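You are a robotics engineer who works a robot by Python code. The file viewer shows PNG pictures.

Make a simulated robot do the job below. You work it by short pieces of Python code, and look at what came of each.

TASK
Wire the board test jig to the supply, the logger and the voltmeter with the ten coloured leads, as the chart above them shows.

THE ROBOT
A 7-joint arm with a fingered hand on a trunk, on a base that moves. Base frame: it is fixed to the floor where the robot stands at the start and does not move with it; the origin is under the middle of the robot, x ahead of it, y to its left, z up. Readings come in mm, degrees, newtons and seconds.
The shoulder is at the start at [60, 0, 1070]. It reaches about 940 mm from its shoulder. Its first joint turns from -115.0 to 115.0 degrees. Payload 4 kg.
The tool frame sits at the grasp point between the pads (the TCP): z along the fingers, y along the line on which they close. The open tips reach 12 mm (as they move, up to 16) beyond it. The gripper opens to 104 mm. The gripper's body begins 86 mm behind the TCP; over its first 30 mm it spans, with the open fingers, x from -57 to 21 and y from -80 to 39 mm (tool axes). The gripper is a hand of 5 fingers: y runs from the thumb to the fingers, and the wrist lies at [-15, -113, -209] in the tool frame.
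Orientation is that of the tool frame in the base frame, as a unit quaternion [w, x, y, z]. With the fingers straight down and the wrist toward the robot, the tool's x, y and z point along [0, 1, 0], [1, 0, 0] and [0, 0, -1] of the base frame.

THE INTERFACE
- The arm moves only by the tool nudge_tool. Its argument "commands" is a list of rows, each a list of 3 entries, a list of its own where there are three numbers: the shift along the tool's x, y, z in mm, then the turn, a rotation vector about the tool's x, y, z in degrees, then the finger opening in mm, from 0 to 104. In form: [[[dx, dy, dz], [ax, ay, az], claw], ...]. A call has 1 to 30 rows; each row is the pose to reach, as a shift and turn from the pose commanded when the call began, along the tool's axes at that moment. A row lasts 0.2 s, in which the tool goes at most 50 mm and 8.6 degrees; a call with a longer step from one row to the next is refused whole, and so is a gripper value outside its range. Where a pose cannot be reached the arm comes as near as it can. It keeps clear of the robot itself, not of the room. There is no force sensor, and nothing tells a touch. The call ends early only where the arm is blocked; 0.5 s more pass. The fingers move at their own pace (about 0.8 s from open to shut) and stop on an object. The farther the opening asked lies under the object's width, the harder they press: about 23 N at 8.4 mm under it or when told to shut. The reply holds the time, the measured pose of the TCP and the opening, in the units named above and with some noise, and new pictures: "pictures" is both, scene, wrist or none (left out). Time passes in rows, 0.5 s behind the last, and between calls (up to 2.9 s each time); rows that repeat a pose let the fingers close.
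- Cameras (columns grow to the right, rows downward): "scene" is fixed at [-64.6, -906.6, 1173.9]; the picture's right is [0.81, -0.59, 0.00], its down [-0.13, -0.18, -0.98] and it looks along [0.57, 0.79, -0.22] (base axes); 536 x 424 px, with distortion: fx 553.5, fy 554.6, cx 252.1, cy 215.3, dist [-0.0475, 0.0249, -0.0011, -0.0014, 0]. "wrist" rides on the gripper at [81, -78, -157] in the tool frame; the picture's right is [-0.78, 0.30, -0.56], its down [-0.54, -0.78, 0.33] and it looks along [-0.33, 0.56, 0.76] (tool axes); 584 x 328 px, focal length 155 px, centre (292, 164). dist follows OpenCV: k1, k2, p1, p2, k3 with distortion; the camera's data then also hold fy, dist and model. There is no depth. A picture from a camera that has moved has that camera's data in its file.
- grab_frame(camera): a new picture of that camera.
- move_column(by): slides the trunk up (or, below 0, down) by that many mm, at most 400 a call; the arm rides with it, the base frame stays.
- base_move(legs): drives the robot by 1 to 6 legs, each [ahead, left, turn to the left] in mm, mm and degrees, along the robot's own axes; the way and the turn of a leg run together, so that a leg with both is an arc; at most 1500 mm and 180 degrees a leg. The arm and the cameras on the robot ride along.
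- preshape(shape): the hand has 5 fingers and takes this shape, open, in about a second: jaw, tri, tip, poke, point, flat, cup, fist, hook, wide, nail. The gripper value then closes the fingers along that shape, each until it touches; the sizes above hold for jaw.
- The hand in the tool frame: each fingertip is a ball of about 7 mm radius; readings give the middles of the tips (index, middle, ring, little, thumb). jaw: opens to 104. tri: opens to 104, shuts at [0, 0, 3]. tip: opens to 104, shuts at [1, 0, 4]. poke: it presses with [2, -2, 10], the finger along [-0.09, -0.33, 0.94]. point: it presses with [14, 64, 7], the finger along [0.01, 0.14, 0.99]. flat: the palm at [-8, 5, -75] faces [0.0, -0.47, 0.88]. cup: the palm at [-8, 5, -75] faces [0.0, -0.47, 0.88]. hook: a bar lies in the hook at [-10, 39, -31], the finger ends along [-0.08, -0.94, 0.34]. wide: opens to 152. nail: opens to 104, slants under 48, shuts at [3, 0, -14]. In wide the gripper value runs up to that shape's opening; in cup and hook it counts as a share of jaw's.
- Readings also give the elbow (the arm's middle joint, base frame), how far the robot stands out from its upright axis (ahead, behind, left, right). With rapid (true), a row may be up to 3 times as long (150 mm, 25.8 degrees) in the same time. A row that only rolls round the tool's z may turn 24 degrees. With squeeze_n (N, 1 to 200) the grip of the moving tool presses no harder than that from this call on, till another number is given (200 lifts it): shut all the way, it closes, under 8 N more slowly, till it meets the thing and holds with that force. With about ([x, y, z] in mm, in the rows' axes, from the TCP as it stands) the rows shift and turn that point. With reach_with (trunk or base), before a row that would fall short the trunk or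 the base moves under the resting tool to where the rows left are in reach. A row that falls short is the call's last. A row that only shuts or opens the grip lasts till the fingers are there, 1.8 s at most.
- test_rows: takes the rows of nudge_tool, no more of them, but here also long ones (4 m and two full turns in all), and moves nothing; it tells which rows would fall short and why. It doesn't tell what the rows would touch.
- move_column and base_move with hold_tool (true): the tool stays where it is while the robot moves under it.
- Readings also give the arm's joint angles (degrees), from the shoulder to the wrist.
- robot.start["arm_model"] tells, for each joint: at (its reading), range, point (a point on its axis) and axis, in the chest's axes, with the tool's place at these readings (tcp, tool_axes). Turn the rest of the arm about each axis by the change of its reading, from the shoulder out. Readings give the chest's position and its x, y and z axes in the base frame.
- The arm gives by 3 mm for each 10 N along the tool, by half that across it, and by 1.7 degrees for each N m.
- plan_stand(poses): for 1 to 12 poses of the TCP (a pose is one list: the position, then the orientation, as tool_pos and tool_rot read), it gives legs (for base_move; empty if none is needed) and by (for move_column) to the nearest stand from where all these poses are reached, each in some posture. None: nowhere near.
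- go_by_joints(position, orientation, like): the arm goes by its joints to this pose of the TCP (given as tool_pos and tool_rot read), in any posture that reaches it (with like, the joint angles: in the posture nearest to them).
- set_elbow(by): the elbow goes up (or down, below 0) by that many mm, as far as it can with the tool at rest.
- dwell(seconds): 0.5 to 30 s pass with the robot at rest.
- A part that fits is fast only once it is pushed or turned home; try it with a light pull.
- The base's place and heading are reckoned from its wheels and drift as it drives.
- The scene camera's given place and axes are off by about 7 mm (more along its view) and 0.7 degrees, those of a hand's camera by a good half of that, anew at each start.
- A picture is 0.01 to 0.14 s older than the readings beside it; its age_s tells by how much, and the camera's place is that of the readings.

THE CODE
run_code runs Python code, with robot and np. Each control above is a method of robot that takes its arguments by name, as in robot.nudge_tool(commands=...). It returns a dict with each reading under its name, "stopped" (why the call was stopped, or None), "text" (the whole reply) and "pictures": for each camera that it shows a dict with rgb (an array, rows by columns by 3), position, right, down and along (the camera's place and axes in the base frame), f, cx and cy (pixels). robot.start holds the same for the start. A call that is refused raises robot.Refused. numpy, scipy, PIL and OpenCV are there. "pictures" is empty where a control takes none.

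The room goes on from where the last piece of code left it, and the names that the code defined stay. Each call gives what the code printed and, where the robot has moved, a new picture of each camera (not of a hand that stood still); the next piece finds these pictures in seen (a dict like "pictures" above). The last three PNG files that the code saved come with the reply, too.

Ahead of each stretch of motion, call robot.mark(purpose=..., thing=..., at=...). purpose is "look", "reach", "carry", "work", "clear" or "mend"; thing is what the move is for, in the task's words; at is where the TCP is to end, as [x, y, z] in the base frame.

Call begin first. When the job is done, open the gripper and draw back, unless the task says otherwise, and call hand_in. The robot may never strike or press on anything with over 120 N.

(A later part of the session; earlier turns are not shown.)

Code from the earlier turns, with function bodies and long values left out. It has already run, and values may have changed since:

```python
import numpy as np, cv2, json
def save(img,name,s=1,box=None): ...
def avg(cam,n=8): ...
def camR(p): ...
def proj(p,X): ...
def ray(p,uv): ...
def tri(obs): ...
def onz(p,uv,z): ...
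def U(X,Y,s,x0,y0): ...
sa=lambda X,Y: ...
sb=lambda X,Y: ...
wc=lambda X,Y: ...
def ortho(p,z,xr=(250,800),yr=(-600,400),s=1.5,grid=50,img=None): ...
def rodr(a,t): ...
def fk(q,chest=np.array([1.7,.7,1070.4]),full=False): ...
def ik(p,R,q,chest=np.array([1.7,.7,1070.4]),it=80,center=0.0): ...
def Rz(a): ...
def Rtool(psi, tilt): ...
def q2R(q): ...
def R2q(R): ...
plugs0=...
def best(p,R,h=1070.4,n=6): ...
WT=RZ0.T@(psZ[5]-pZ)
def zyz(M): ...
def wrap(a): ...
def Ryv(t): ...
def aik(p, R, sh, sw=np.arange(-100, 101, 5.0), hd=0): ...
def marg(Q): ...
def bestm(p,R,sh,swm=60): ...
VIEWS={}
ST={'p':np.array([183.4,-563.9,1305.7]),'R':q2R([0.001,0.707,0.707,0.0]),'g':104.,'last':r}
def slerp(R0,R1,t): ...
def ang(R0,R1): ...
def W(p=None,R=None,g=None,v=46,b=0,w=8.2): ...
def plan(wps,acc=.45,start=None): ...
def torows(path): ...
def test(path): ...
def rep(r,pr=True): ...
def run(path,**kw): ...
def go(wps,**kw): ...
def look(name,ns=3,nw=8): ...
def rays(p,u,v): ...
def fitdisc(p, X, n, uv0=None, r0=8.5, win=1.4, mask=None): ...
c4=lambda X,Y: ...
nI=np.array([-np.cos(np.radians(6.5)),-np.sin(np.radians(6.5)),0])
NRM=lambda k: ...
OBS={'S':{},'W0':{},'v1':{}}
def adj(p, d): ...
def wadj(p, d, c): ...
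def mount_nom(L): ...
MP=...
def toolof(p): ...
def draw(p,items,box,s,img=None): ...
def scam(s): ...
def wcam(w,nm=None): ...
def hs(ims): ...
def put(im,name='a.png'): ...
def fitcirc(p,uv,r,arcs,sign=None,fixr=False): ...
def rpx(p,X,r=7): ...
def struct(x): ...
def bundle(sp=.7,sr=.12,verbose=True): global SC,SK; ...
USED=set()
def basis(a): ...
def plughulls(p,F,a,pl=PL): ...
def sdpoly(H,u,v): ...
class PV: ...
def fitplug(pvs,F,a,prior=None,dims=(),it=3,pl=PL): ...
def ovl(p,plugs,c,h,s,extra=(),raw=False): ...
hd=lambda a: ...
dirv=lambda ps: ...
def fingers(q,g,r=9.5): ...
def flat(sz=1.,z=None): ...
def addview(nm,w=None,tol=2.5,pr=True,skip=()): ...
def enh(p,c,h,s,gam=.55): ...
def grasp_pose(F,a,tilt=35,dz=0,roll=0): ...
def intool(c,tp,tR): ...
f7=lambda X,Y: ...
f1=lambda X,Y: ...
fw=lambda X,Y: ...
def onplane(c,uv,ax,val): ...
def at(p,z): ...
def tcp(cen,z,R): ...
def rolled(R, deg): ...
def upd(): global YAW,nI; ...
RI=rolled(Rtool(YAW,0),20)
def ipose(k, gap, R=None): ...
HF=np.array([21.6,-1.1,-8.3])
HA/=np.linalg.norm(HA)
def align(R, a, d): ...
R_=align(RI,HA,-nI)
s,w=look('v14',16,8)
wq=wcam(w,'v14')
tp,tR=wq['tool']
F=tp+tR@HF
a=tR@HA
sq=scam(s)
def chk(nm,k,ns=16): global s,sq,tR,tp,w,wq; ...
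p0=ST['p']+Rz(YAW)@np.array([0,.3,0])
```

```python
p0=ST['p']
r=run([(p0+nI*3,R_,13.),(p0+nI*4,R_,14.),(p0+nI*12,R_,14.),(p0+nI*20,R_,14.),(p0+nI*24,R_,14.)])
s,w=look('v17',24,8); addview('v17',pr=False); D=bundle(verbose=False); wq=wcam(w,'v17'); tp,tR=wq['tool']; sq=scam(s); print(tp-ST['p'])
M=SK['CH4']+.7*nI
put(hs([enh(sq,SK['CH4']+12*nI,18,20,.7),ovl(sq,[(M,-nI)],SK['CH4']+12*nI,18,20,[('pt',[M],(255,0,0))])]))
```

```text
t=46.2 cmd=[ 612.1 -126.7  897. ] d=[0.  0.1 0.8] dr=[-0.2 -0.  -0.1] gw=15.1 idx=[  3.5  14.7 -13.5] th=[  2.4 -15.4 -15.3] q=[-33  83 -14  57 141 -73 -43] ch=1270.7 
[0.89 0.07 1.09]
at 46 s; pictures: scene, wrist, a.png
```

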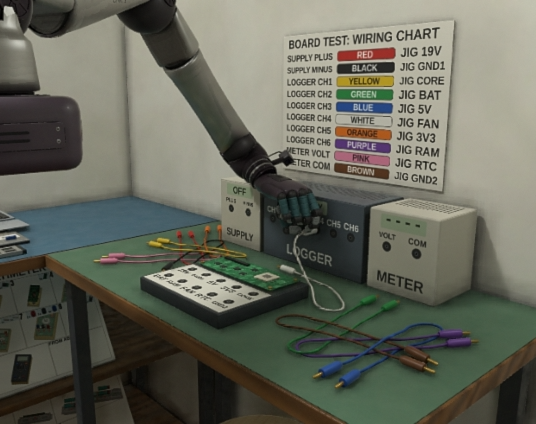

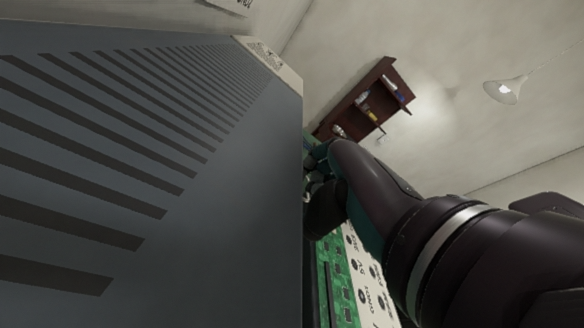

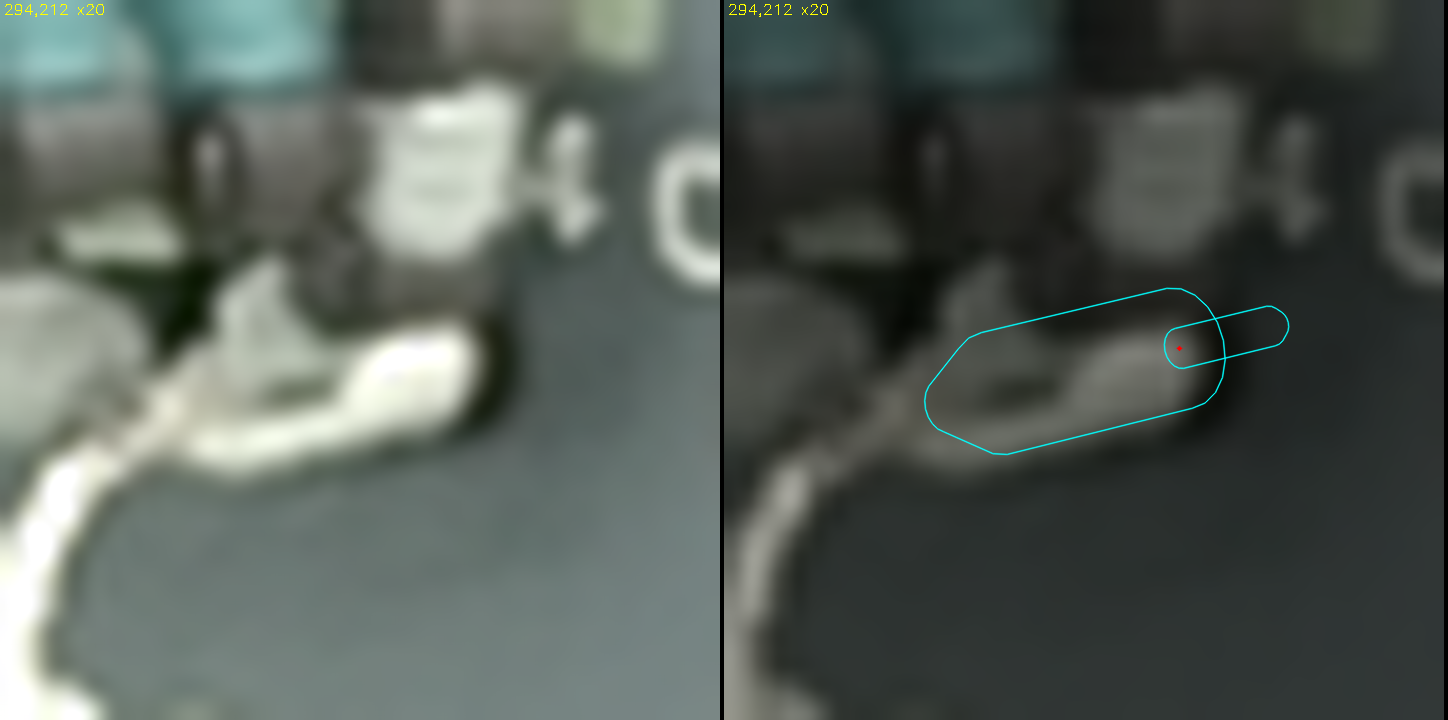

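```python
PADC=np.array([3.,-.7,-15.])
OFF=np.array([.3,.1,.7])
def ppose(k,d,R): return SK[k]+NRM(k)*(.7+d)-R@PADC-OFF
dz=np.array([0,0,-.8])
r=run([(ppose('CH4',44,R_)+dz,R_,14.),(ppose('CH4',44,R_)+dz,R_,0.),(ppose('CH4',42,R_)+dz,R_,0.),(ppose('CH4',40,R_)+dz*.5,R_,0.),(ppose('CH4',38,R_),R_,0.)],squeeze_n=14)
def chk2(nm,k,ns=16):
    global s,w,wq,tp,tR,sq
    s,w=look(nm,ns,6); addview(nm,pr=False); D=bundle(verbose=False); wq=wcam(w,nm); tp,tR=wq['tool']; M=SK[k]+.7*NRM(k)
    sq=scam(s); print('tool-cmd',tp-ST['p'],'pads-mouth',Rz(YAW).T@(tp+tR@PADC-M),len(OBS[nm]))
    put(hs([enh(sq,SK[k]+12*NRM(k),18,20,.7),ovl(sq,[(M,-NRM(k))],SK[k]+12*NRM(k),18,20,[('pt',[M],(255,0,0))])]))
chk2('v18','CH4')
```

```text
t=48.5 cmd=[ 612.3 -129.7  890.4] d=[-3.9 -1.  -0.3] dr=[-0.3  0.  -0.3] gw=0.3 idx=[  5.1   2.7 -15. ] th=[  2.3  -8.4 -16.3] q=[-32  84 -14  57 141 -72 -43] ch=1271.5 
tool-cmd [-3.43 -1.3   0.15] pads-mouth [-41.76  -0.81  -0.6 ] 3
at 48 s; pictures: scene, wrist, a.png
```

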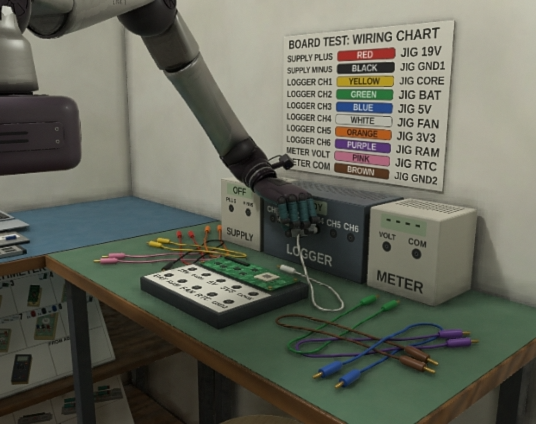

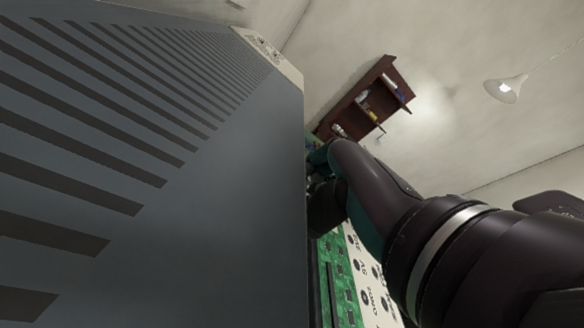

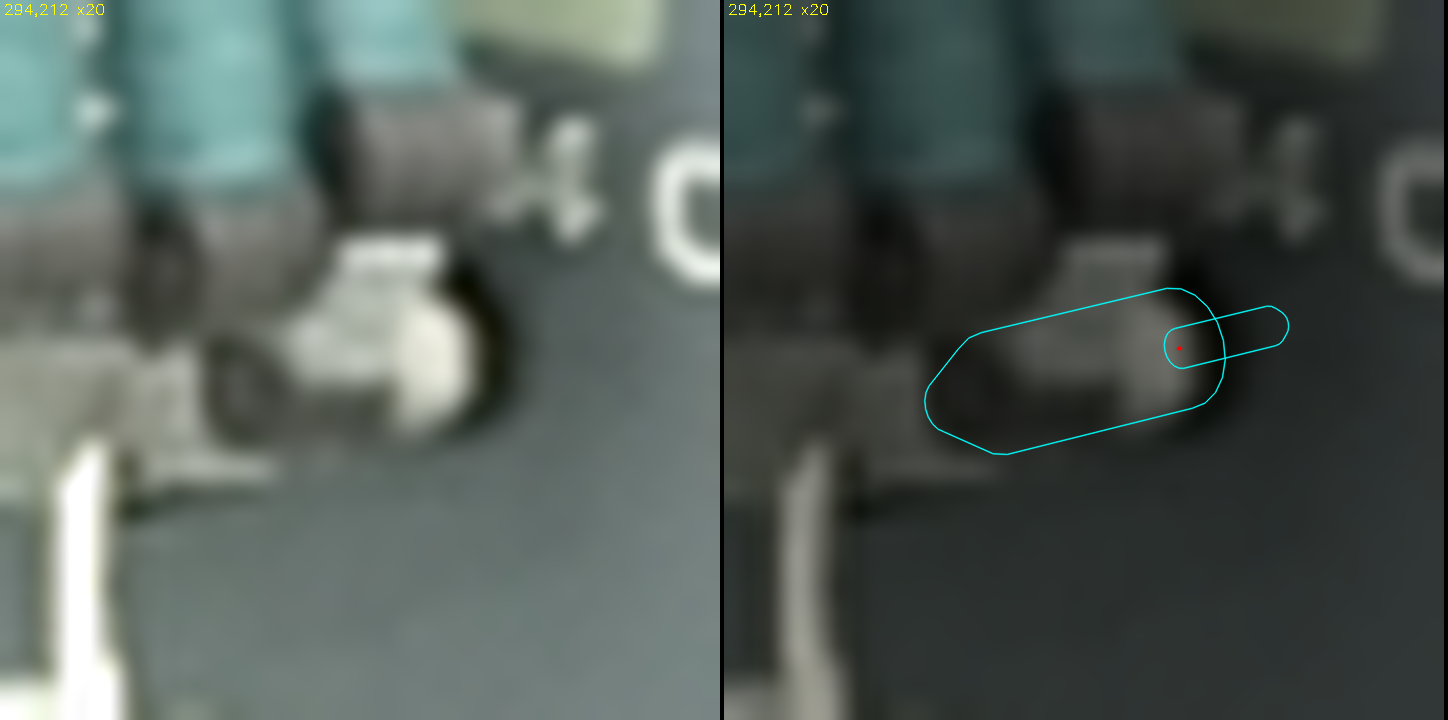

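```python
p0=ST['p']+nI*.5; ey=dirv(YAW+90); ez=np.array([0,0,1.])
r=run([(p0+1.6*ey+.3*ez,R_,0.),(p0+.6*ey+1.6*ez,R_,0.),(p0-.8*ey+.3*ez,R_,0.),(p0+.6*ey-1.0*ez,R_,0.),(p0+.6*ey+.3*ez,R_,0.)])
chk2('v19','CH4')
```

```text
t=49.6 cmd=[ 611.7 -129.1  890.7] d=[-3.7 -2.3 -1.4] dr=[-0.3  0.1 -0.2] gw=0.3 idx=[  5.1   2.7 -15. ] th=[  2.3  -8.4 -16.3] q=[-32  84 -14  57 140 -72 -42] ch=1271.6 
tool-cmd [-2.38 -1.73 -0.83] pads-mouth [-41.28  -0.68  -1.26] 3
at 50 s; pictures: scene, wrist, a.png
```

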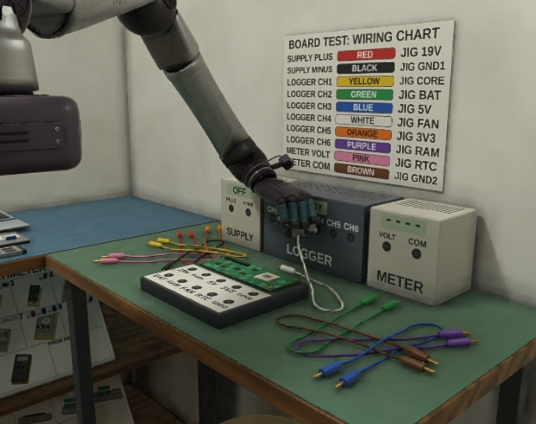

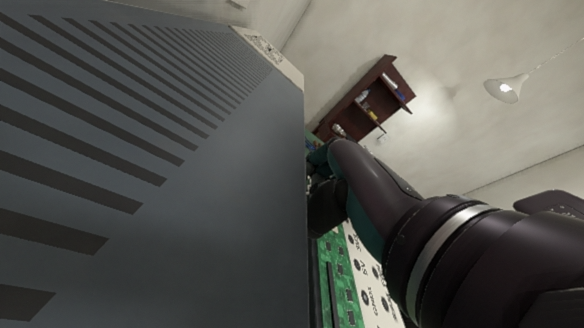

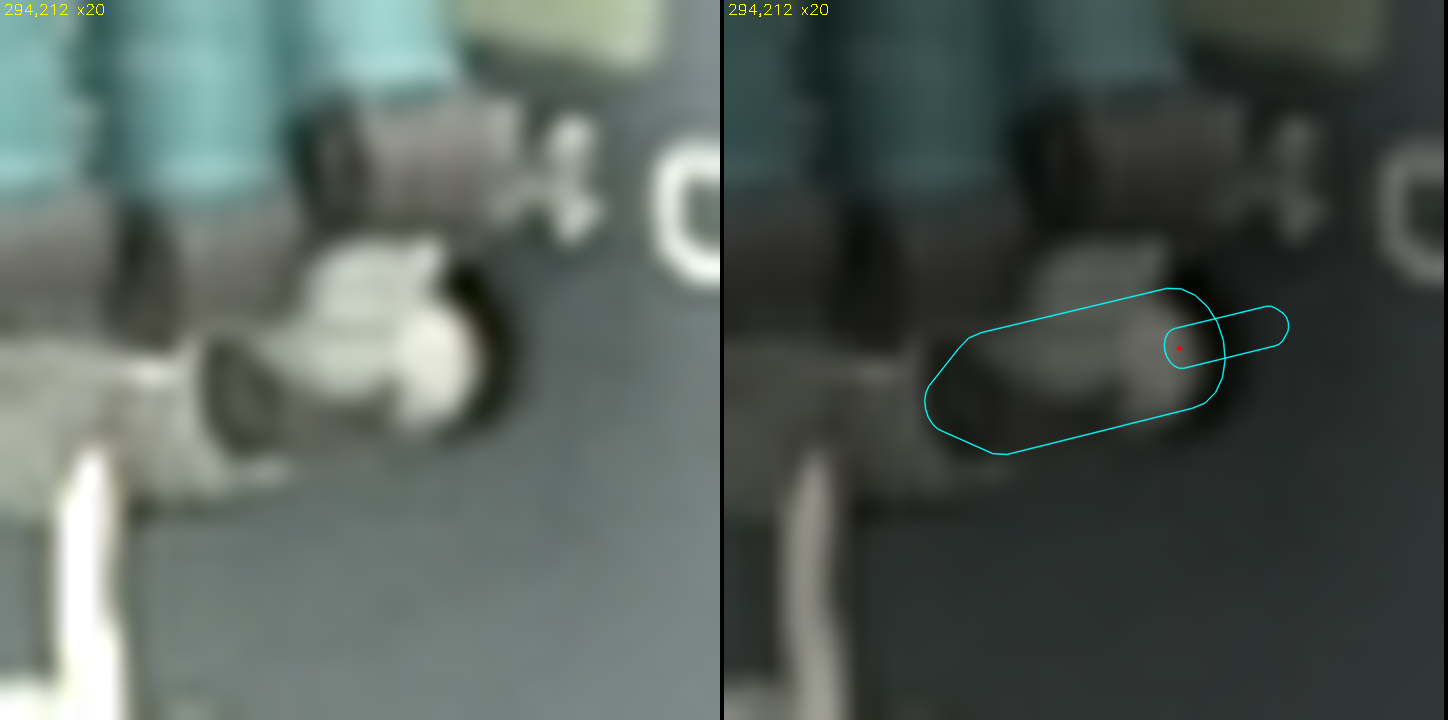

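```python
P_=lambda d:ppose('CH4',d,R_)+dz
r=run([(P_(43),R_,17.),(P_(41),R_,17.),(P_(32),R_,17.),(P_(24),R_,17.),(P_(24),R_,0.),(P_(24),R_,0.),(P_(26),R_,0.),(P_(28),R_,0.)],squeeze_n=2)
chk2('v20','CH4')
```

```text
t=52.4 cmd=[ 622.3 -128.9  889.6] d=[0.  0.9 1. ] dr=[-0.3  0.2 -0.2] gw=8.7 idx=[  3.3  12.  -13.6] th=[  3.4 -13.5 -15.3] q=[-31  85 -13  53 140 -74 -44] ch=1270.8 
tool-cmd [2.11 1.01 0.29] pads-mouth [-26.07   0.76  -1.22] 2
at 52 s; pictures: scene, wrist, a.png
```

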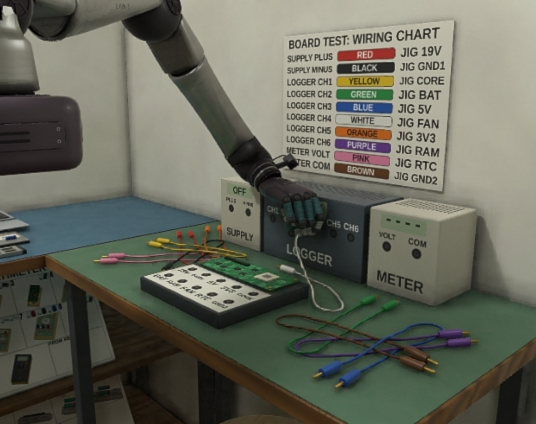

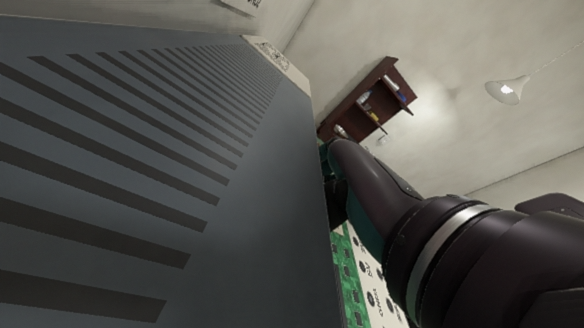

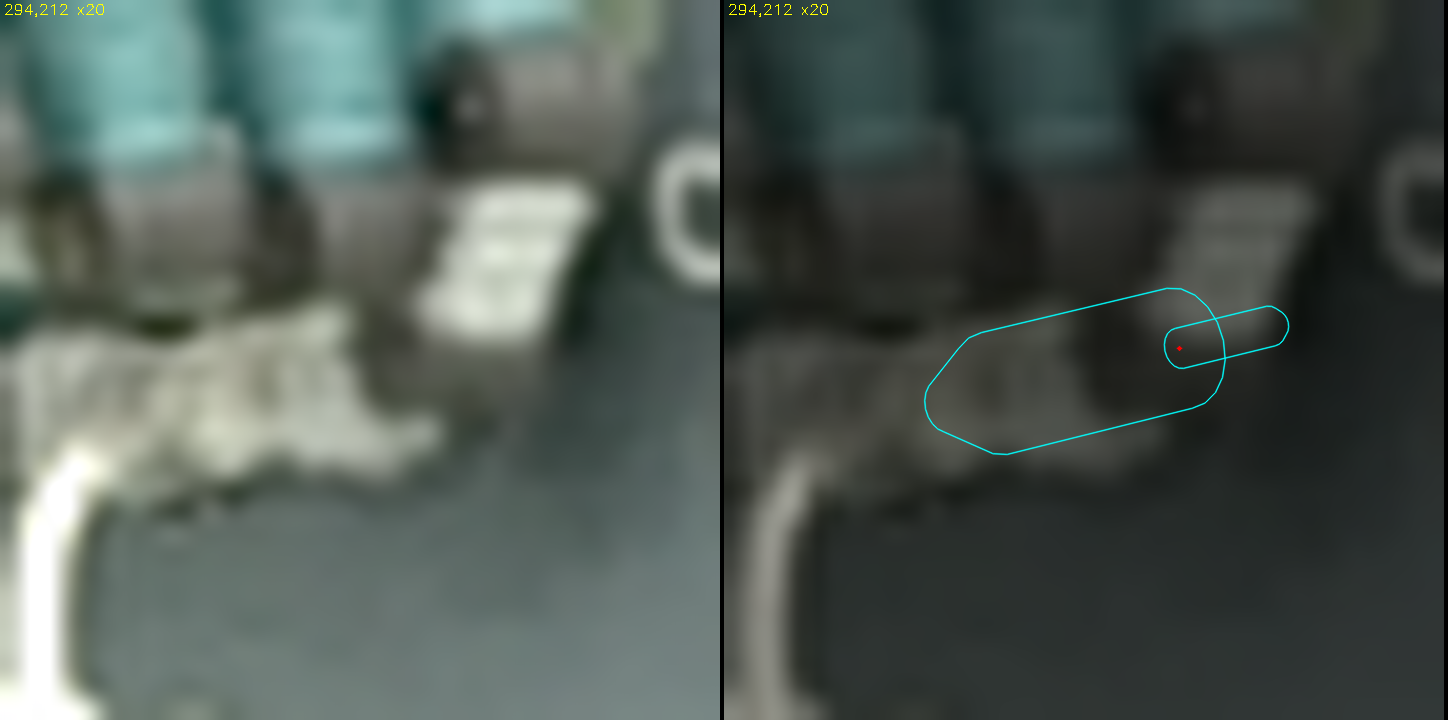

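```python
def jpose(k,gap,psi=159,lean=3):
    R=Rtool(psi,-90+lean); return SK[k]+np.array([0,0,.7+gap])-R@(HF+15*HA),R
P7=lambda p,R:[float(x) for x in p]+R2q(R)
for k in ('19V','5V','CORE','BAT','FAN','GND2'):
    p,R=jpose(k,-12); print(k,p.round(),'wrist',(p+R@WT).round(),'cam',(p+R@MP).round(),robot.plan_stand(poses=[P7(p,R)])['text'][:150])
    for bx,by,h in ((0,-202,1270),(0,-202,1400),(0,-50,1270),(0,-50,1400),(-100,-202,1270),(-100,-50,1270)):
        Q,E,sw=aik(p,R,np.array([61.5+bx,by,h]),np.arange(-150,151,5.)); m=marg(Q); 
        i=np.argmax(np.where(sw<0,m,-99)); j=np.argmax(np.where(sw>0,m,-99)); print('   ',bx,by,h,int(m[i]),sw[i],Q[i].round(),E[i].round(),'|',int(m[j]),sw[j],Q[j].round(),E[j].round())
```

```text
19V [430. -38. 871.] wrist [195. -69. 897.] cam [252. -54. 798.] legs: []
by: 0.0
    0 -202 1270 30 -45.0 [ -81.  106.  -19.  107. -118.   84.  130.] [ 114.  130. 1173.] | 26 105.0 [ 39. 129.  34. 107. 120.  88.  28.] [ 273. -374. 1051.]
    0 -202 1400 30 -45.0 [ -78.  124.  -17.   80. -114.   83.  120.] [ 122.   82. 1204.] | 19 85.0 [ 18. 134.  29.  80. 130.  95.  50.] [ 299. -281. 1155.]
    0 -50 1270 27 -105.0 [-82. 127. -24. 111.  67. -87. -26.] [  99.  226. 1058.] | 39 70.0 [ 68. 116.  21. 111. 104.  74.  42.] [ 181. -341. 1117.]
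    0 -50 1400 19 -90.0 [ -66.  136.  -22.   84. -119.   94.  135.] [ 162.  172. 1148.] | 27 50.0 [ 48. 127.  14.  84. 111.  88.  58.] [ 246. -258. 1187.]
    -100 -202 1270 38 -60.0 [-73. 108. -32.  98.  54. -75. -49.] [  58.  116. 1160.] | 32 90.0 [ 33. 122.  44.  98. 128.  77.  34.] [ 209. -365. 1083.]
    -100 -50 1270 30 -95.0 [-66. 125. -40. 102.  53. -84. -28.] [  81.  212. 1071.] | 43 65.0 [ 54. 111.  31. 102. 116.  71.  49.] [ 155. -313. 1145.]
5V [ 438. -124.  871.] wrist [ 203. -155.  897.] cam [ 261. -139.  798.] legs: []
by: 0.0
    0 -202 1270 29 -75.0 [-81. 117. -24. 110.  63. -86. -36.] [ 111.  106. 1111.] | 32 85.0 [ 53. 120.  25. 110. 114.  82.  36.] [ 244. -442. 1093.]
    0 -202 1400 25 -65.0 [ -70.  130.  -20.   83. -119.   90.  129.] [ 156.   50. 1176.] | 24 70.0 [ 37. 131.  21.  83. 119.  90.  53.] [ 273. -361. 1171.]
    0 -50 1270 18 -125.0 [-68. 137. -31. 108.  64. -96. -18.] [ 152.  171. 1014.] | 39 40.0 [ 69. 106.  17. 108. 101.  75.  56.] [ 182. -365. 1176.]
    0 -50 1400 12 -110.0 [ -49.  142.  -31.   81. -126.  100.  140.] [ 200.  112. 1123.] | 32 30.0 [ 59. 122.  11.  81. 103.  83.  67.] [ 214. -304. 1213.]
    -100 -202 1270 36 -80.0 [-70. 117. -38. 101.  53. -79. -36.] [  70.   89. 1109.] | 39 75.0 [ 44. 115.  36. 101. 123.  74.  43.] [ 189. -423. 1122.]
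    -100 -50 1270 23 -105.0 [-50. 130. -47.  98.  49. -92. -23.] [ 133.  155. 1044.] | 48 55.0 [ 64. 106.  30.  98. 106.  64.  61.] [ 110. -351. 1171.]
CORE [ 447. -209.  871.] wrist [ 212. -241.  897.] cam [ 270. -225.  798.] legs: []
by: 0.0
    0 -202 1270 25 -110.0 [-78. 130. -28. 109.  65. -87. -23.] [ 116.   61. 1046.] | 41 65.0 [ 68. 114.  22. 109. 104.  71.  45.] [ 181. -500. 1130.]
    0 -202 1400 18 -90.0 [ -57.  136.  -25.   82. -125.   96.  135.] [ 194.    2. 1148.] | 29 45.0 [ 49. 126.  15.  82. 111.  85.  61.] [ 247. -418. 1197.]
    0 -50 1270 17 -5.0 [ 48.  97.  -3. 101. 115.  98.  77.] [ 295. -308. 1230.] | 39 25.0 [ 71.  99.  13. 101.  96.  76.  71.] [ 174. -377. 1217.]
    0 -50 1400 20 -5.0 [ 48. 117.  -2.  74. 116.  95.  83.] [ 269. -282. 1240.] | 36 25.0 [ 69. 119.  12.  74.  93.  77.  78.] [ 174. -336. 1231.]
    -100 -202 1270 29 -95.0 [-59. 125. -43. 100.  50. -85. -28.] [ 108.   45. 1070.] | 45 60.0 [ 53. 109.  31. 100. 116.  70.  53.] [ 161. -467. 1159.]
    -100 -50 1270 21 -5.0 [ 34.  94.  -3.  92. 130.  94.  90.] [ 252. -243. 1245.] | 46 40.0 [ 65. 100.  25.  92. 101.  65.  76.] [ 106. -363. 1207.]
BAT [378. -43. 871.] wrist [143. -75. 897.] cam [201. -59. 798.] legs: []
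by: 0.0
    0 -202 1270 25 -35.0 [ -87.  106.  -13.  110. -111.   88.  130.] [  81.  133. 1172.] | 21 120.0 [ 46. 133.  27. 110. 113.  90.  24.] [ 240. -384. 1030.]
    0 -202 1400 27 -35.0 [ -85.  124.  -12.   83. -109.   87.  121.] [  88.   86. 1203.] | 15 100.0 [ 23. 139.  25.  83. 125.  99.  46.] [ 273. -294. 1137.]
    0 -50 1270 22 -115.0 [-90. 128. -15. 114.  74. -90. -25.] [  63.  227. 1056.] | 36 65.0 [ 75. 117.  13. 114.  96.  76.  40.] [ 141. -351. 1111.]
    0 -50 1400 17 -100.0 [ -73.  138.  -14.   86. -114.   98.  136.] [ 131.  175. 1141.] | 24 45.0 [ 56. 130.   9.  86. 106.  90.  55.] [ 213. -273. 1177.]
    -100 -202 1270 34 -55.0 [ -77.  108.  -26.  103. -122.   80.  132.] [  34.  124. 1164.] | 30 95.0 [ 37. 125.  38. 103. 125.  83.  32.] [ 193. -374. 1071.]
    -100 -50 1270 28 -100.0 [-73. 126. -33. 107.  59. -87. -26.] [  46.  218. 1062.] | 41 65.0 [ 60. 113.  26. 107. 111.  74.  46.] [ 124. -330. 1136.]
FAN [ 387. -129.  871.] wrist [ 152. -160.  897.] cam [ 209. -145.  798.] legs: []
by: -100.0
    0 -202 1270 25 -70.0 [ -87.  117.  -16.  113. -110.   89.  144.] [  79.  108. 1109.] | 30 95.0 [ 60. 123.  18. 113. 107.  84.  33.] [ 207. -455. 1077.]
    0 -202 1400 23 -65.0 [ -80.  132.  -14.   86. -111.   91.  131.] [ 105.   56. 1168.] | 20 80.0 [ 44. 134.  15.  86. 113.  93.  50.] [ 242. -377. 1156.]
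    0 -50 1270 15 -140.0 [-75. 139. -21. 110.  71. -99. -17.] [ 119.  171. 1005.] | 35 30.0 [ 76. 106.  11. 110.  94.  77.  55.] [ 143. -376. 1172.]
    0 -50 1400 14 -5.0 [ 47. 123.  -2.  83. 116. 101.  69.] [ 264. -265. 1212.] | 31 25.0 [ 70. 124.   8.  83.  93.  82.  64.] [ 159. -324. 1206.]
    -100 -202 1270 32 -85.0 [-79. 120. -32. 106.  61. -79. -33.] [  18.   96. 1095.] | 37 80.0 [ 51. 118.  31. 106. 118.  77.  39.] [ 158. -441. 1106.]
    -100 -50 1270 20 -115.0 [-58. 135. -40. 104.  56. -95. -20.] [  95.  161. 1024.] | 43 45.0 [ 65. 105.  22. 104. 105.  71.  60.] [ 104. -357. 1182.]
GND2 [ 395. -215.  871.] wrist [ 160. -246.  897.] cam [ 218. -230.  798.] legs: []
by: 0.0
    0 -202 1270 23 -120.0 [-85. 130. -18. 113.  71. -91. -23.] [  85.   63. 1043.] | 38 55.0 [ 72. 114.  14. 113.  99.  77.  44.] [ 161. -507. 1130.]
    0 -202 1400 15 -105.0 [ -68.  139.  -18.   85. -117.   98.  138.] [ 149.   10. 1136.] | 27 40.0 [ 57. 128.  10.  85. 105.  88.  58.] [ 212. -435. 1187.]
    0 -50 1270 19 -5.0 [ 59.  98.  -3. 104. 104.  96.  72.] [ 239. -348. 1222.] | 35 15.0 [ 75.  99.   8. 104.  92.  80.  70.] [ 151. -384. 1218.]
    0 -50 1400 21 -5.0 [ 60. 118.  -2.  77. 105.  93.  78.] [ 217. -316. 1235.] | 34 20.0 [ 77. 119.   9.  77.  85.  78.  77.] [ 129. -348. 1230.]
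    -100 -202 1270 25 -105.0 [-69. 129. -37. 105.  58. -86. -24.] [  57.   52. 1049.] | 43 65.0 [ 63. 112.  28. 105. 108.  68.  49.] [ 108. -492. 1140.]
    -100 -50 1270 18 -5.0 [ 41.  95.  -3.  97. 123.  96.  84.] [ 225. -278. 1239.] | 42 30.0 [ 67.  98.  18.  97. 100.  72.  74.] [  98. -368. 1219.]
at 52 s; pictures: scene, wrist
```

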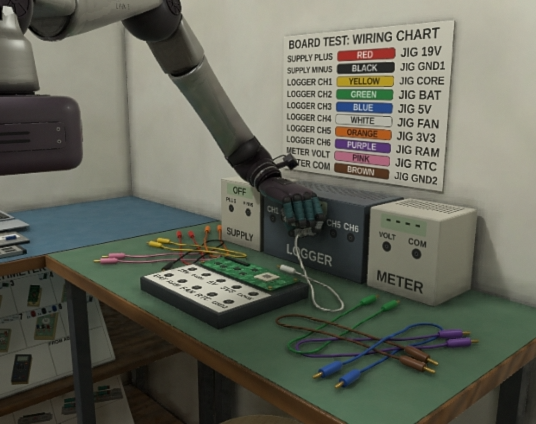

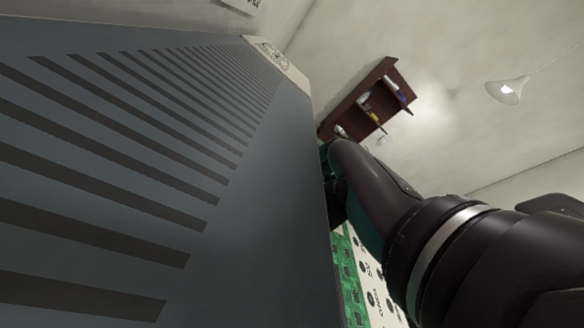

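```python
poses={k:([*xy,816],Rtool(ps,3)) for k,(xy,ps) in plugs0.items() if k!='white'}
poses['orange2']=([670,262,816],Rtool(55,8))
for k in ('PLUS','MINUS','CH1','CH6','COM'):
    poses[k]=(ipose(k,-12,RI),RI)
R0_=rolled(Rtool(YAW,0),-5)
poses['PLUS0']=(ipose('PLUS',-12,R0_),R0_)
for k in ('19V','CORE','BAT','GND2'): poses[k]=jpose(k,-12,165)
def bestm(p,R,sh,swm=80):
    Q,E,sw=aik(p,R,sh,np.arange(-swm,swm+1,5.))
    if not len(Q): return -99,None,None
    m=marg(Q); m[E[:,2]<1020]=-50; i=np.argmax(m); return m[i],Q[i],sw[i]
print(list(poses))
for by in (-130,-90,-50,0):
  for h in (1070,1130,1200,1270):
    print(by,h,[int(bestm(p,R,np.array([61.5,by,h]))[0]) for p,R in poses.values()])
```

```text
['blue', 'brown', 'green', 'purple', 'yellow', 'orange', 'black', 'pink', 'red', 'orange2', 'PLUS', 'MINUS', 'CH1', 'CH6', 'COM', 'PLUS0', '19V', 'CORE', 'BAT', 'GND2']
-130 1070 [32, 22, 64, 58, 49, 47, 54, 26, 62, 42, 12, 23, 35, 60, 71, 31, 9, 17, 4, 12]
-130 1130 [36, 25, 66, 55, 51, 44, 56, 28, 59, 39, 14, 26, 38, 63, 70, 36, 17, 24, 13, 21]
-130 1200 [38, 26, 71, 50, 55, 37, 61, 34, 60, 31, 13, 27, 40, 64, 66, 41, 29, 35, 25, 31]
-130 1270 [38, 22, 71, 40, 62, 25, 64, 41, 52, 14, -99, 26, 40, 61, 60, 41, 36, 43, 27, 38]
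-90 1070 [27, 18, 66, 52, 43, 56, 53, 22, 62, 52, 20, 30, 41, 64, 70, 36, 8, 21, 4, 17]
-90 1130 [30, 21, 68, 49, 46, 54, 55, 24, 61, 49, 23, 33, 44, 67, 69, 42, 17, 28, 13, 24]
-90 1200 [32, 22, 73, 43, 50, 48, 59, 30, 64, 43, 24, 34, 46, 69, 65, 46, 28, 38, 25, 35]
-90 1270 [33, -99, 69, 33, 57, 38, 63, 38, 61, 32, 22, 34, 46, 62, 59, 50, 39, 40, 37, 36]
-50 1070 [20, 12, 69, 45, 39, 64, 52, 18, 62, 60, 27, 36, 46, 68, 68, 41, 9, 25, 5, 22]
-50 1130 [24, 14, 71, 42, 41, 62, 54, 21, 64, 57, 30, 39, 49, 71, 67, 46, 18, 32, 14, 29]
-50 1200 [26, -99, 73, 35, 46, 56, 59, 27, 67, 52, 32, 41, 51, 69, 63, 51, 29, 40, 26, 34]
-50 1270 [24, -99, 66, 22, 53, 48, 61, 35, 68, 42, 31, 41, 52, 62, 56, 55, 41, 39, 38, 35]
0 1070 [9, -99, 73, 33, 34, 72, 50, 16, 59, 68, 35, 43, 53, 72, 65, 47, 12, 32, 8, 29]
0 1130 [12, -99, 73, 29, 36, 69, 54, 19, 61, 65, 38, 46, 56, 74, 63, 52, 20, 38, 16, 34]
0 1200 [-99, -99, 69, 19, 41, 65, 57, 25, 66, 60, 40, 48, 58, 70, 59, 57, 31, 38, 28, 34]
0 1270 [-99, -99, 61, -99, 48, 57, 57, 33, 73, 52, 40, 49, 58, 62, 52, 61, 41, 38, 37, 34]
at 52 s; pictures: none, as the robot has not moved
```

```python
p0=ST['p']; R1=Rtool(38,0)
robot.mark(purpose='clear',thing='white lead plug in logger CH4',at=[575,-115,935])
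path=[(p0,R_,19.)]+plan([W(p0-R_[:,2]*22+nI*8,R_,20,v=20,b=10),W([580,-118,932],R1,22)],start=dict(p=p0,R=R_,g=19.))
r=run(path,squeeze_n=200)
s,w=look('v21',16,16); addview('v21',skip=('CH4',)); D=bundle(verbose=False); wq=wcam(w,'v21'); tp,tR=wq['tool']; sq=scam(s); print(tp-ST['p'])
M=SK['CH4']+.7*nI
o=fitplug([PV(wq,M+2*nI,-nI,smax=-1),PV(sq,M+2*nI,-nI,smax=-1)],M+2*nI,-nI); print(Rz(YAW).T@(o[0]-M),Rz(YAW).T@o[1],o[3:])
put(hs([enh(wq,M+12*nI,18,20,.7),ovl(wq,[(M,-nI)],M+12*nI,18,20,[('pt',[M],(255,0,0))])]))
put(hs([enh(sq,M+12*nI,18,20,.7),ovl(sq,[(M,-nI)],M+12*nI,18,20,[('pt',[M],(255,0,0))])]),'b.png')
```

```text
t=55.7 cmd=[ 580. -118.  932.] d=[ 0.5  0.  -0.1] dr=[-0.   0.1 -0.1] gw=21.3 idx=[  2.8  18.2 -13.2] th=[  3.5 -18.6 -15.6] q=[-29  59 -12  93 123 -31 -54] ch=1267.4 
v21 ['5V', '3V3', 'CORE', 'RTC', 'GND2', 'CH1']
[1.48 0.53 0.67]
[-7.72 -0.04  0.07] [ 1.   -0.03  0.  ] (array([0.35, 0.32, 0.35, 0.32, 0.33]), [8.9, 11.9])
at 56 s; pictures: scene, wrist, a.png, b.png
```

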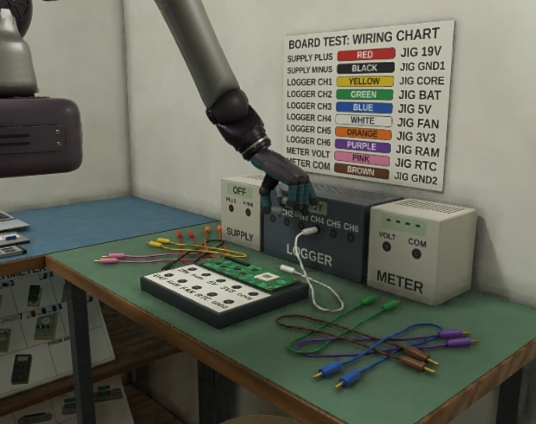

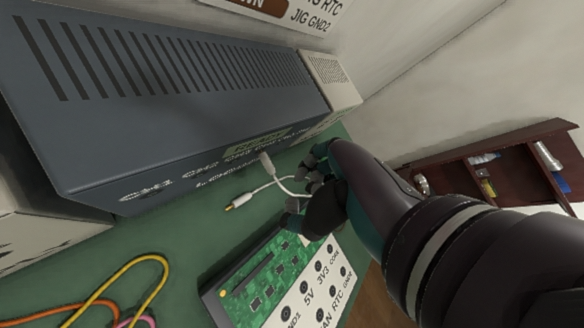

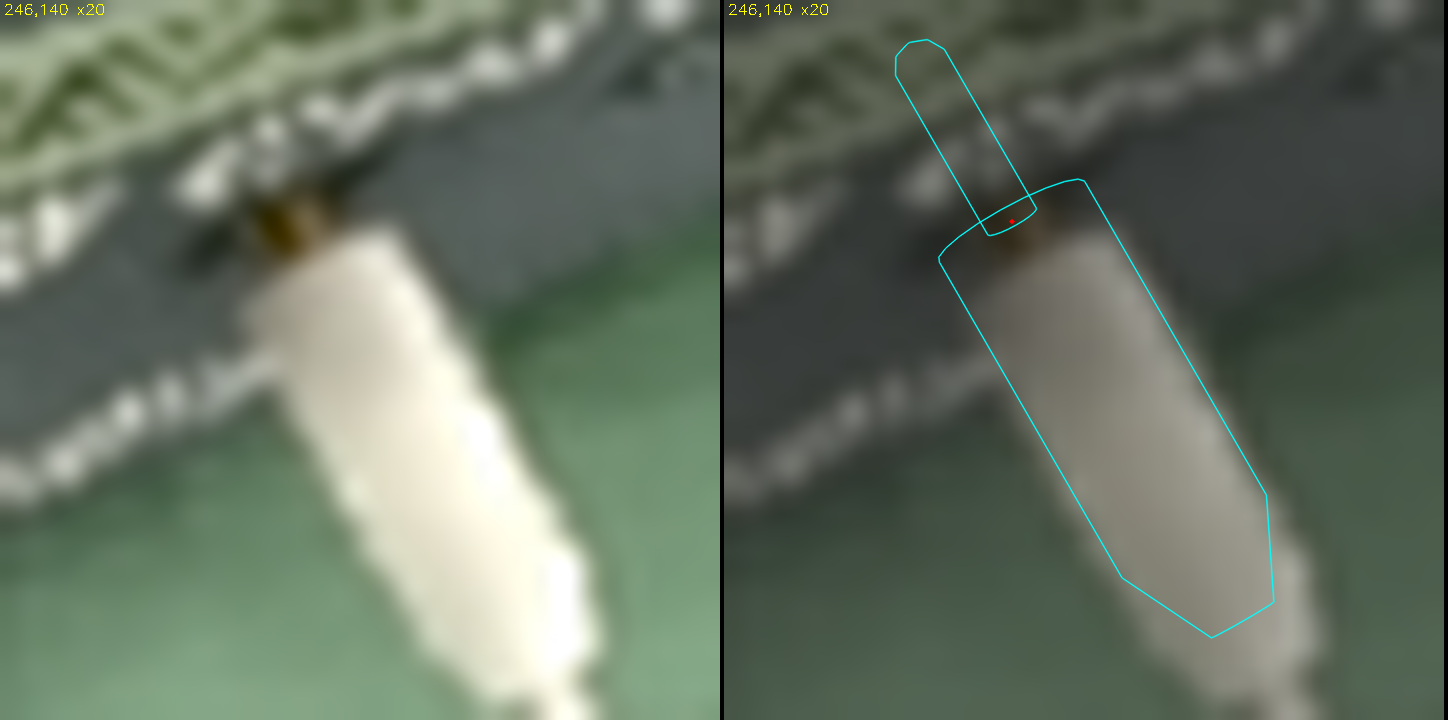

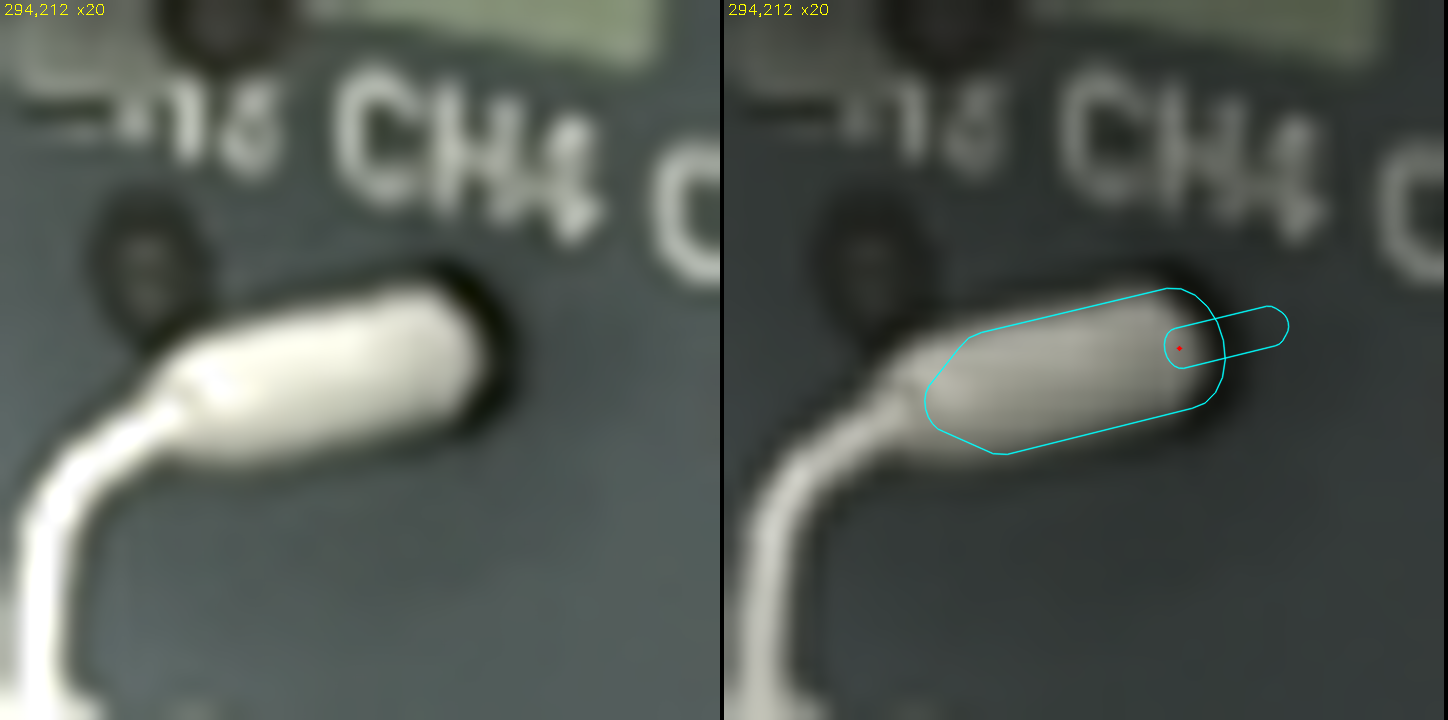

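```python
for k in ('CH1','CH2','CH3','CH5','CH6','VOLT','COM','PLUS','MINUS'):
    f=fitdisc(sq,SK[k],nI); print(k,f[0]-OBS['S'][k],np.round(f[1:],2))
w9=wcam(VIEWS['v9'][1],'v9')
def ring(c,n,r):
    e1,e2=basis(n); t=np.linspace(0,2*np.pi,40)[:,None]; return c+r*(np.cos(t)*e1+np.sin(t)*e2)
it=[('line',ring(SK['CH1']+.7*nI,nI,8),(255,0,0)),('line',ring(SK['CH1']+.7*nI,nI,2),(255,0,0))]
put(hs([enh(w9,SK['CH1'],18,20,.8),ovl(w9,[],SK['CH1'],18,20,it)]))
put(hs([enh(wq,SK['CH1'],18,20,.8),ovl(wq,[],SK['CH1'],18,20,it)]),'b.png')
```

```text
CH1 [0.   0.08] [  8.37   0.05 -37.02]
CH2 [ 0.21 -0.17] [  8.77   0.1  -30.16]
CH3 [-0.12 -0.14] [  9.33   0.48 -39.2 ]
CH5 [-0.   -0.02] [  8.89   0.07 -22.91]
CH6 [-0.02 -0.03] [  8.76   0.07 -23.1 ]
VOLT [-0.03  0.01] [  9.02   0.04 -92.52]
COM [-0.01  0.01] [  8.93   0.03 -97.23]
PLUS [0.02 0.  ] [   8.67    0.03 -137.96]
MINUS [0.01 0.  ] [   8.69    0.04 -124.56]
at 56 s; pictures: a.png, b.png
```

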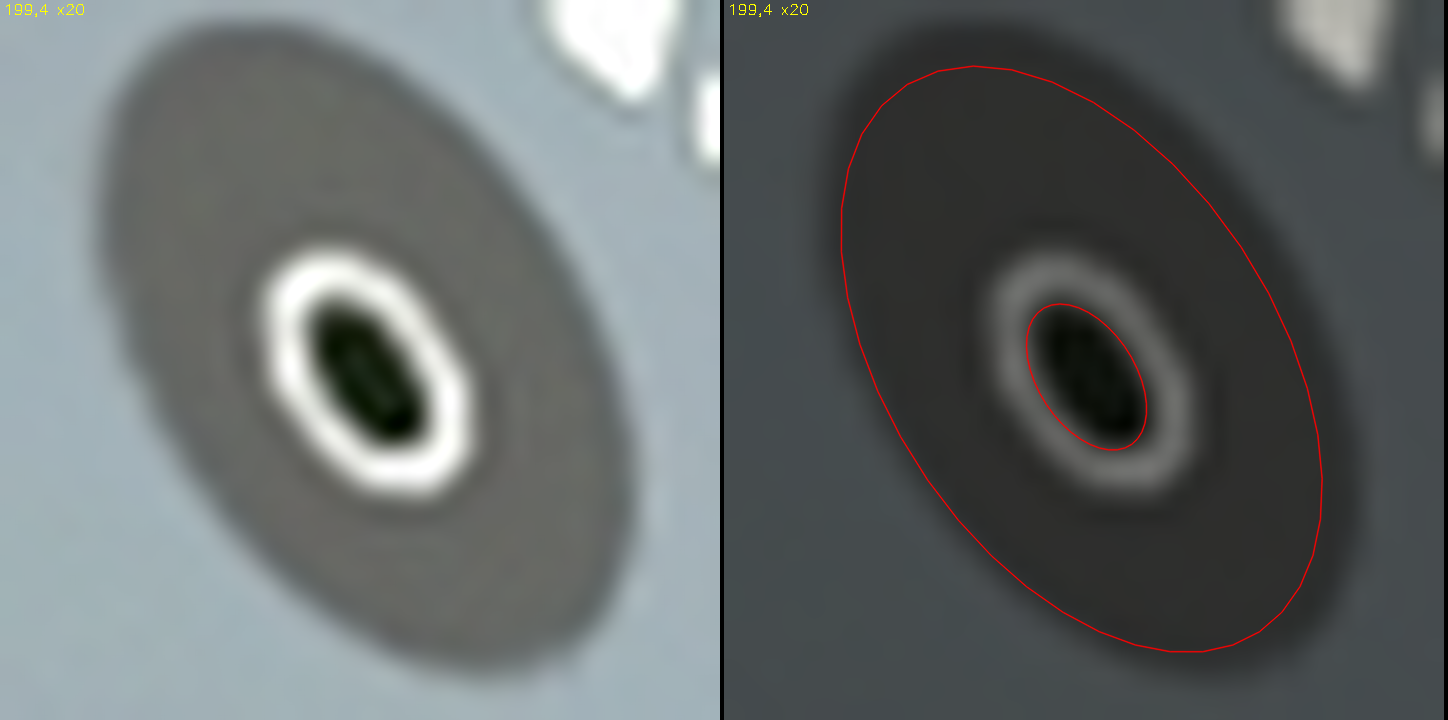

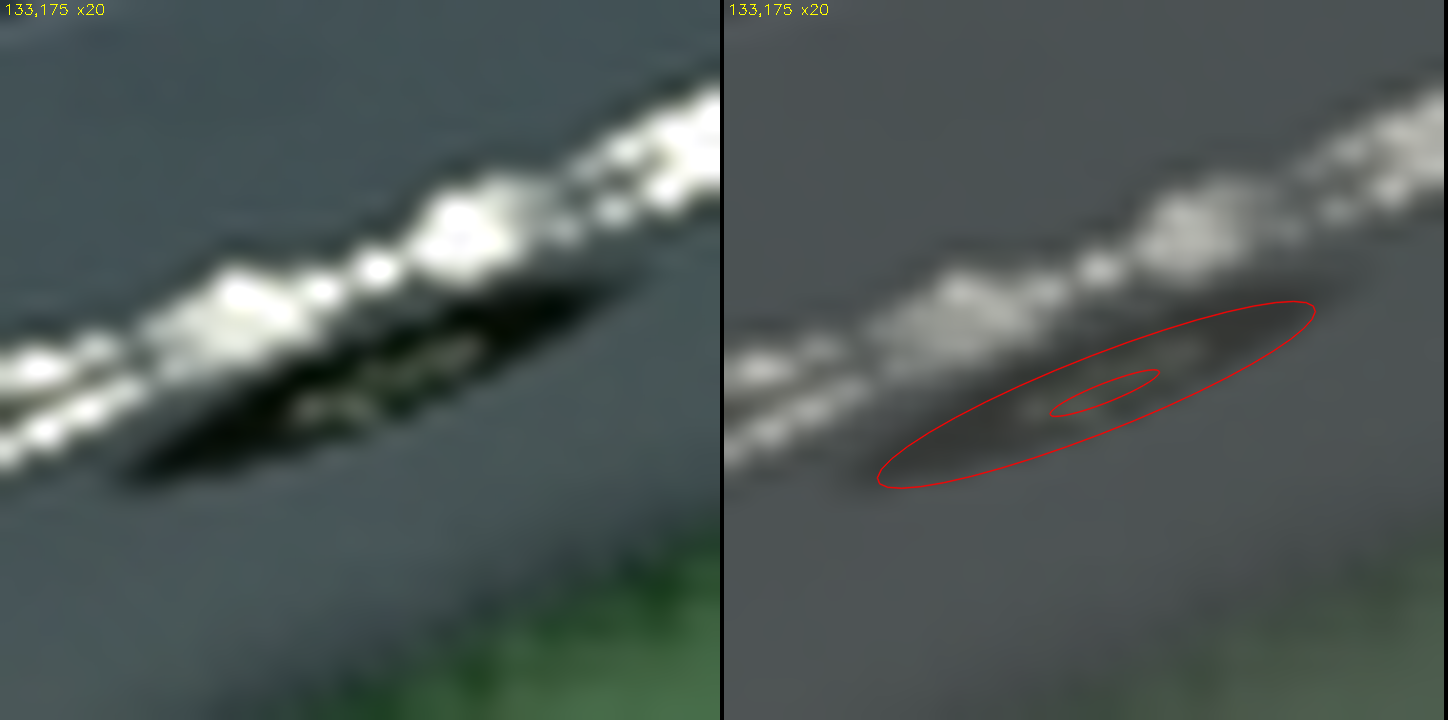

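```python
robot.mark(purpose='mend',thing='white lead plug in logger CH4',at=[float(v) for v in ppose('CH4',36,R_)])
P_=lambda d:ppose('CH4',d,R_)+np.array([0,0,-.5])
path=plan([W(P_(46)-R_[:,2]*18,R_,18,b=8),W(P_(45),R_,16,v=12)])
path+=[(P_(44.5),R_,0.),(P_(42),R_,0.),(P_(39),R_,0.),(P_(36.5),R_,0.),(P_(35),R_,0.)]
r=run(path,squeeze_n=20)
chk2('v22','CH4')
```

```text
t=59.9 cmd=[ 615.3 -129.6  889.9] d=[-1.6 -2.6  0.7] dr=[-0.1  0.2 -0.1] gw=0.0 idx=[  4.9   1.8 -15.7] th=[  2.6  -6.1 -16. ] q=[-32  84 -14  56 140 -72 -43] ch=1267.9 
tool-cmd [-2.28 -1.84  0.09] pads-mouth [-37.77  -1.67  -1.12] 4
at 60 s; pictures: scene, wrist, a.png
```

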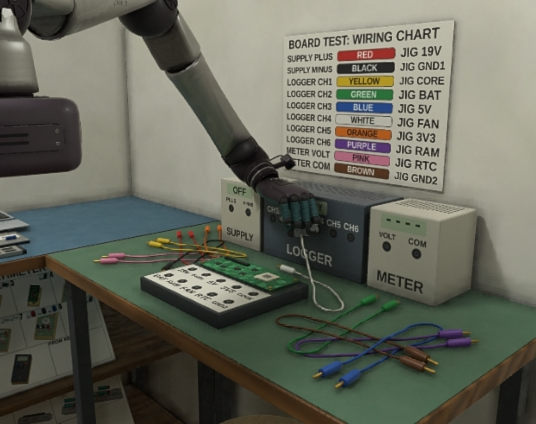

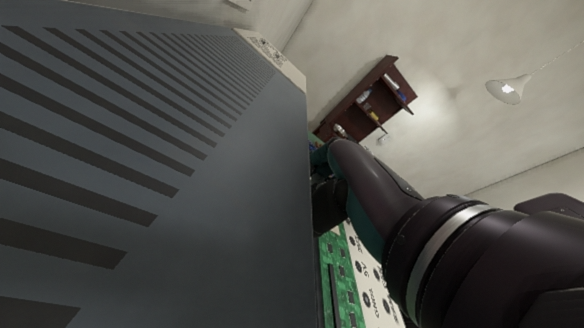

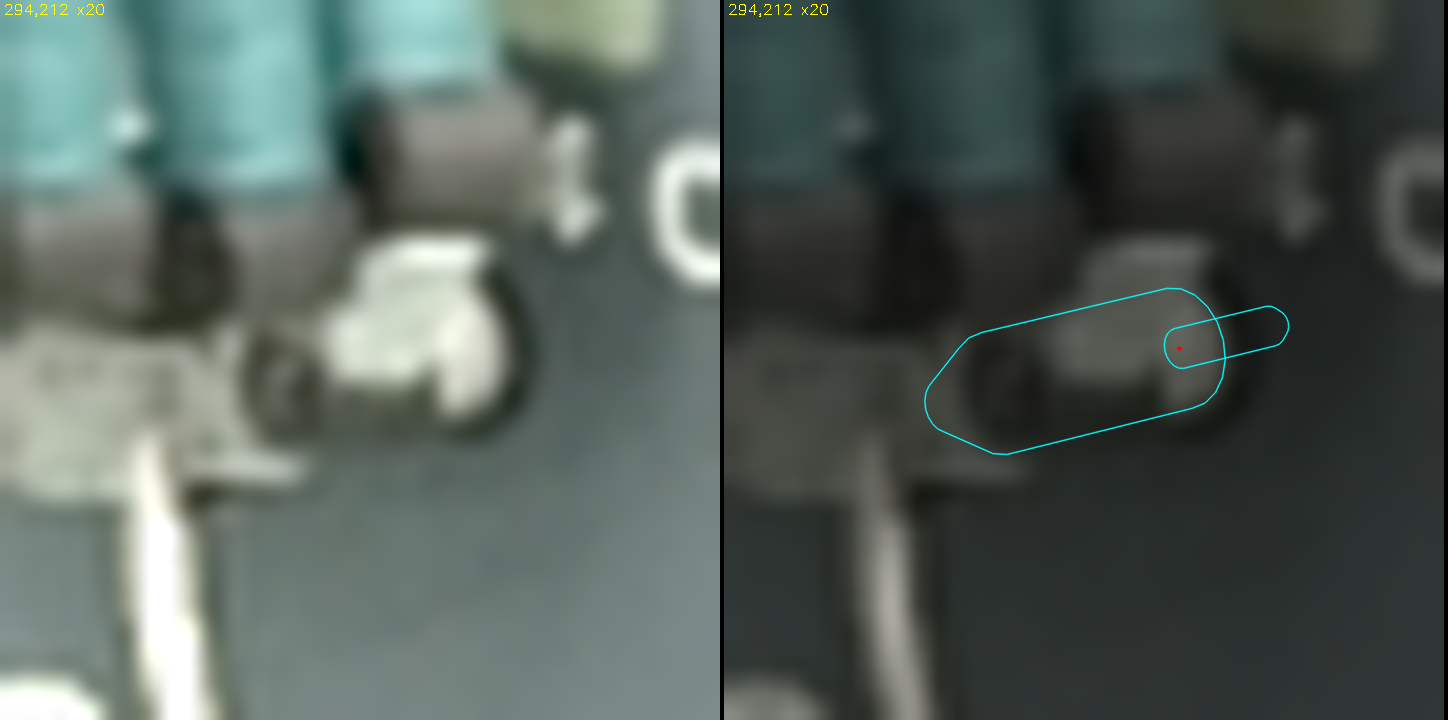

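```python
USED.add('CH4')
robot.mark(purpose='work',thing='white lead plug in logger CH4, light pull',at=[float(v) for v in P_(44)])
r=run([(P_(39),R_,0.),(P_(44),R_,0.)],squeeze_n=3)
robot.mark(purpose='clear',thing='white lead plug in logger CH4',at=[480,60,1000])
p0=ST['p']; R1=Rtool(100,3)
path=[(p0,R_,18.)]+plan([W(p0-R_[:,2]*30+nI*8,R_,20,v=25,b=20),W([560,-90,985],slerp(R_,R1,.35),20,b=50),W([480,70,990],R1,20)],start=dict(p=p0,R=R_,g=18.))
print(len(path),test(path)[:100])
r=run(path,squeeze_n=200)
s,w=look('v23',12,8); addview('v23'); D=bundle(verbose=False); wq=wcam(w,'v23'); print(wq['tool'][0]-ST['p'])
M=SK['CH4']+.7*nI
put(hs([ovl(scam(s),[(M,-nI)],M+12*nI,18,14),ovl(wq,[(M,-nI)],M+12*nI,18,14)]))
save(w['rgb'],'b.png',4,(60,60,400,300))
```

```text
t=61.0 cmd=[ 606.4 -130.5  889.9] d=[ 2.9 -1.5  1.6] dr=[ 0.   0.2 -0.1] gw=0.0 idx=[  3.7   1.9 -13.7] th=[  2.  -8. -15.] q=[-32  82 -13  58 140 -72 -42] ch=1269.6 
16 every row is in reach
fingertips at the last pose, as now bent (base frame): [[482.0, 73.0, 1005.0],
t=65.3 cmd=[480.  70. 990.] d=[ 2.9 -1.1  1.4] dr=[-0.   0.3 -0.1] gw=20.0 idx=[  3.6  17.5 -13.7] th=[  2.7 -17.5 -15. ] q=[-40  44  -5 112  44 -15 -18] ch=1270.9 
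v23 ['19V', 'GND1', '5V', '3V3', 'CORE', 'BAT', 'RAM', 'PLUS', 'MINUS']
[ 2.14 -0.57  2.28]
at 65 s; pictures: scene, wrist, a.png, b.png
```

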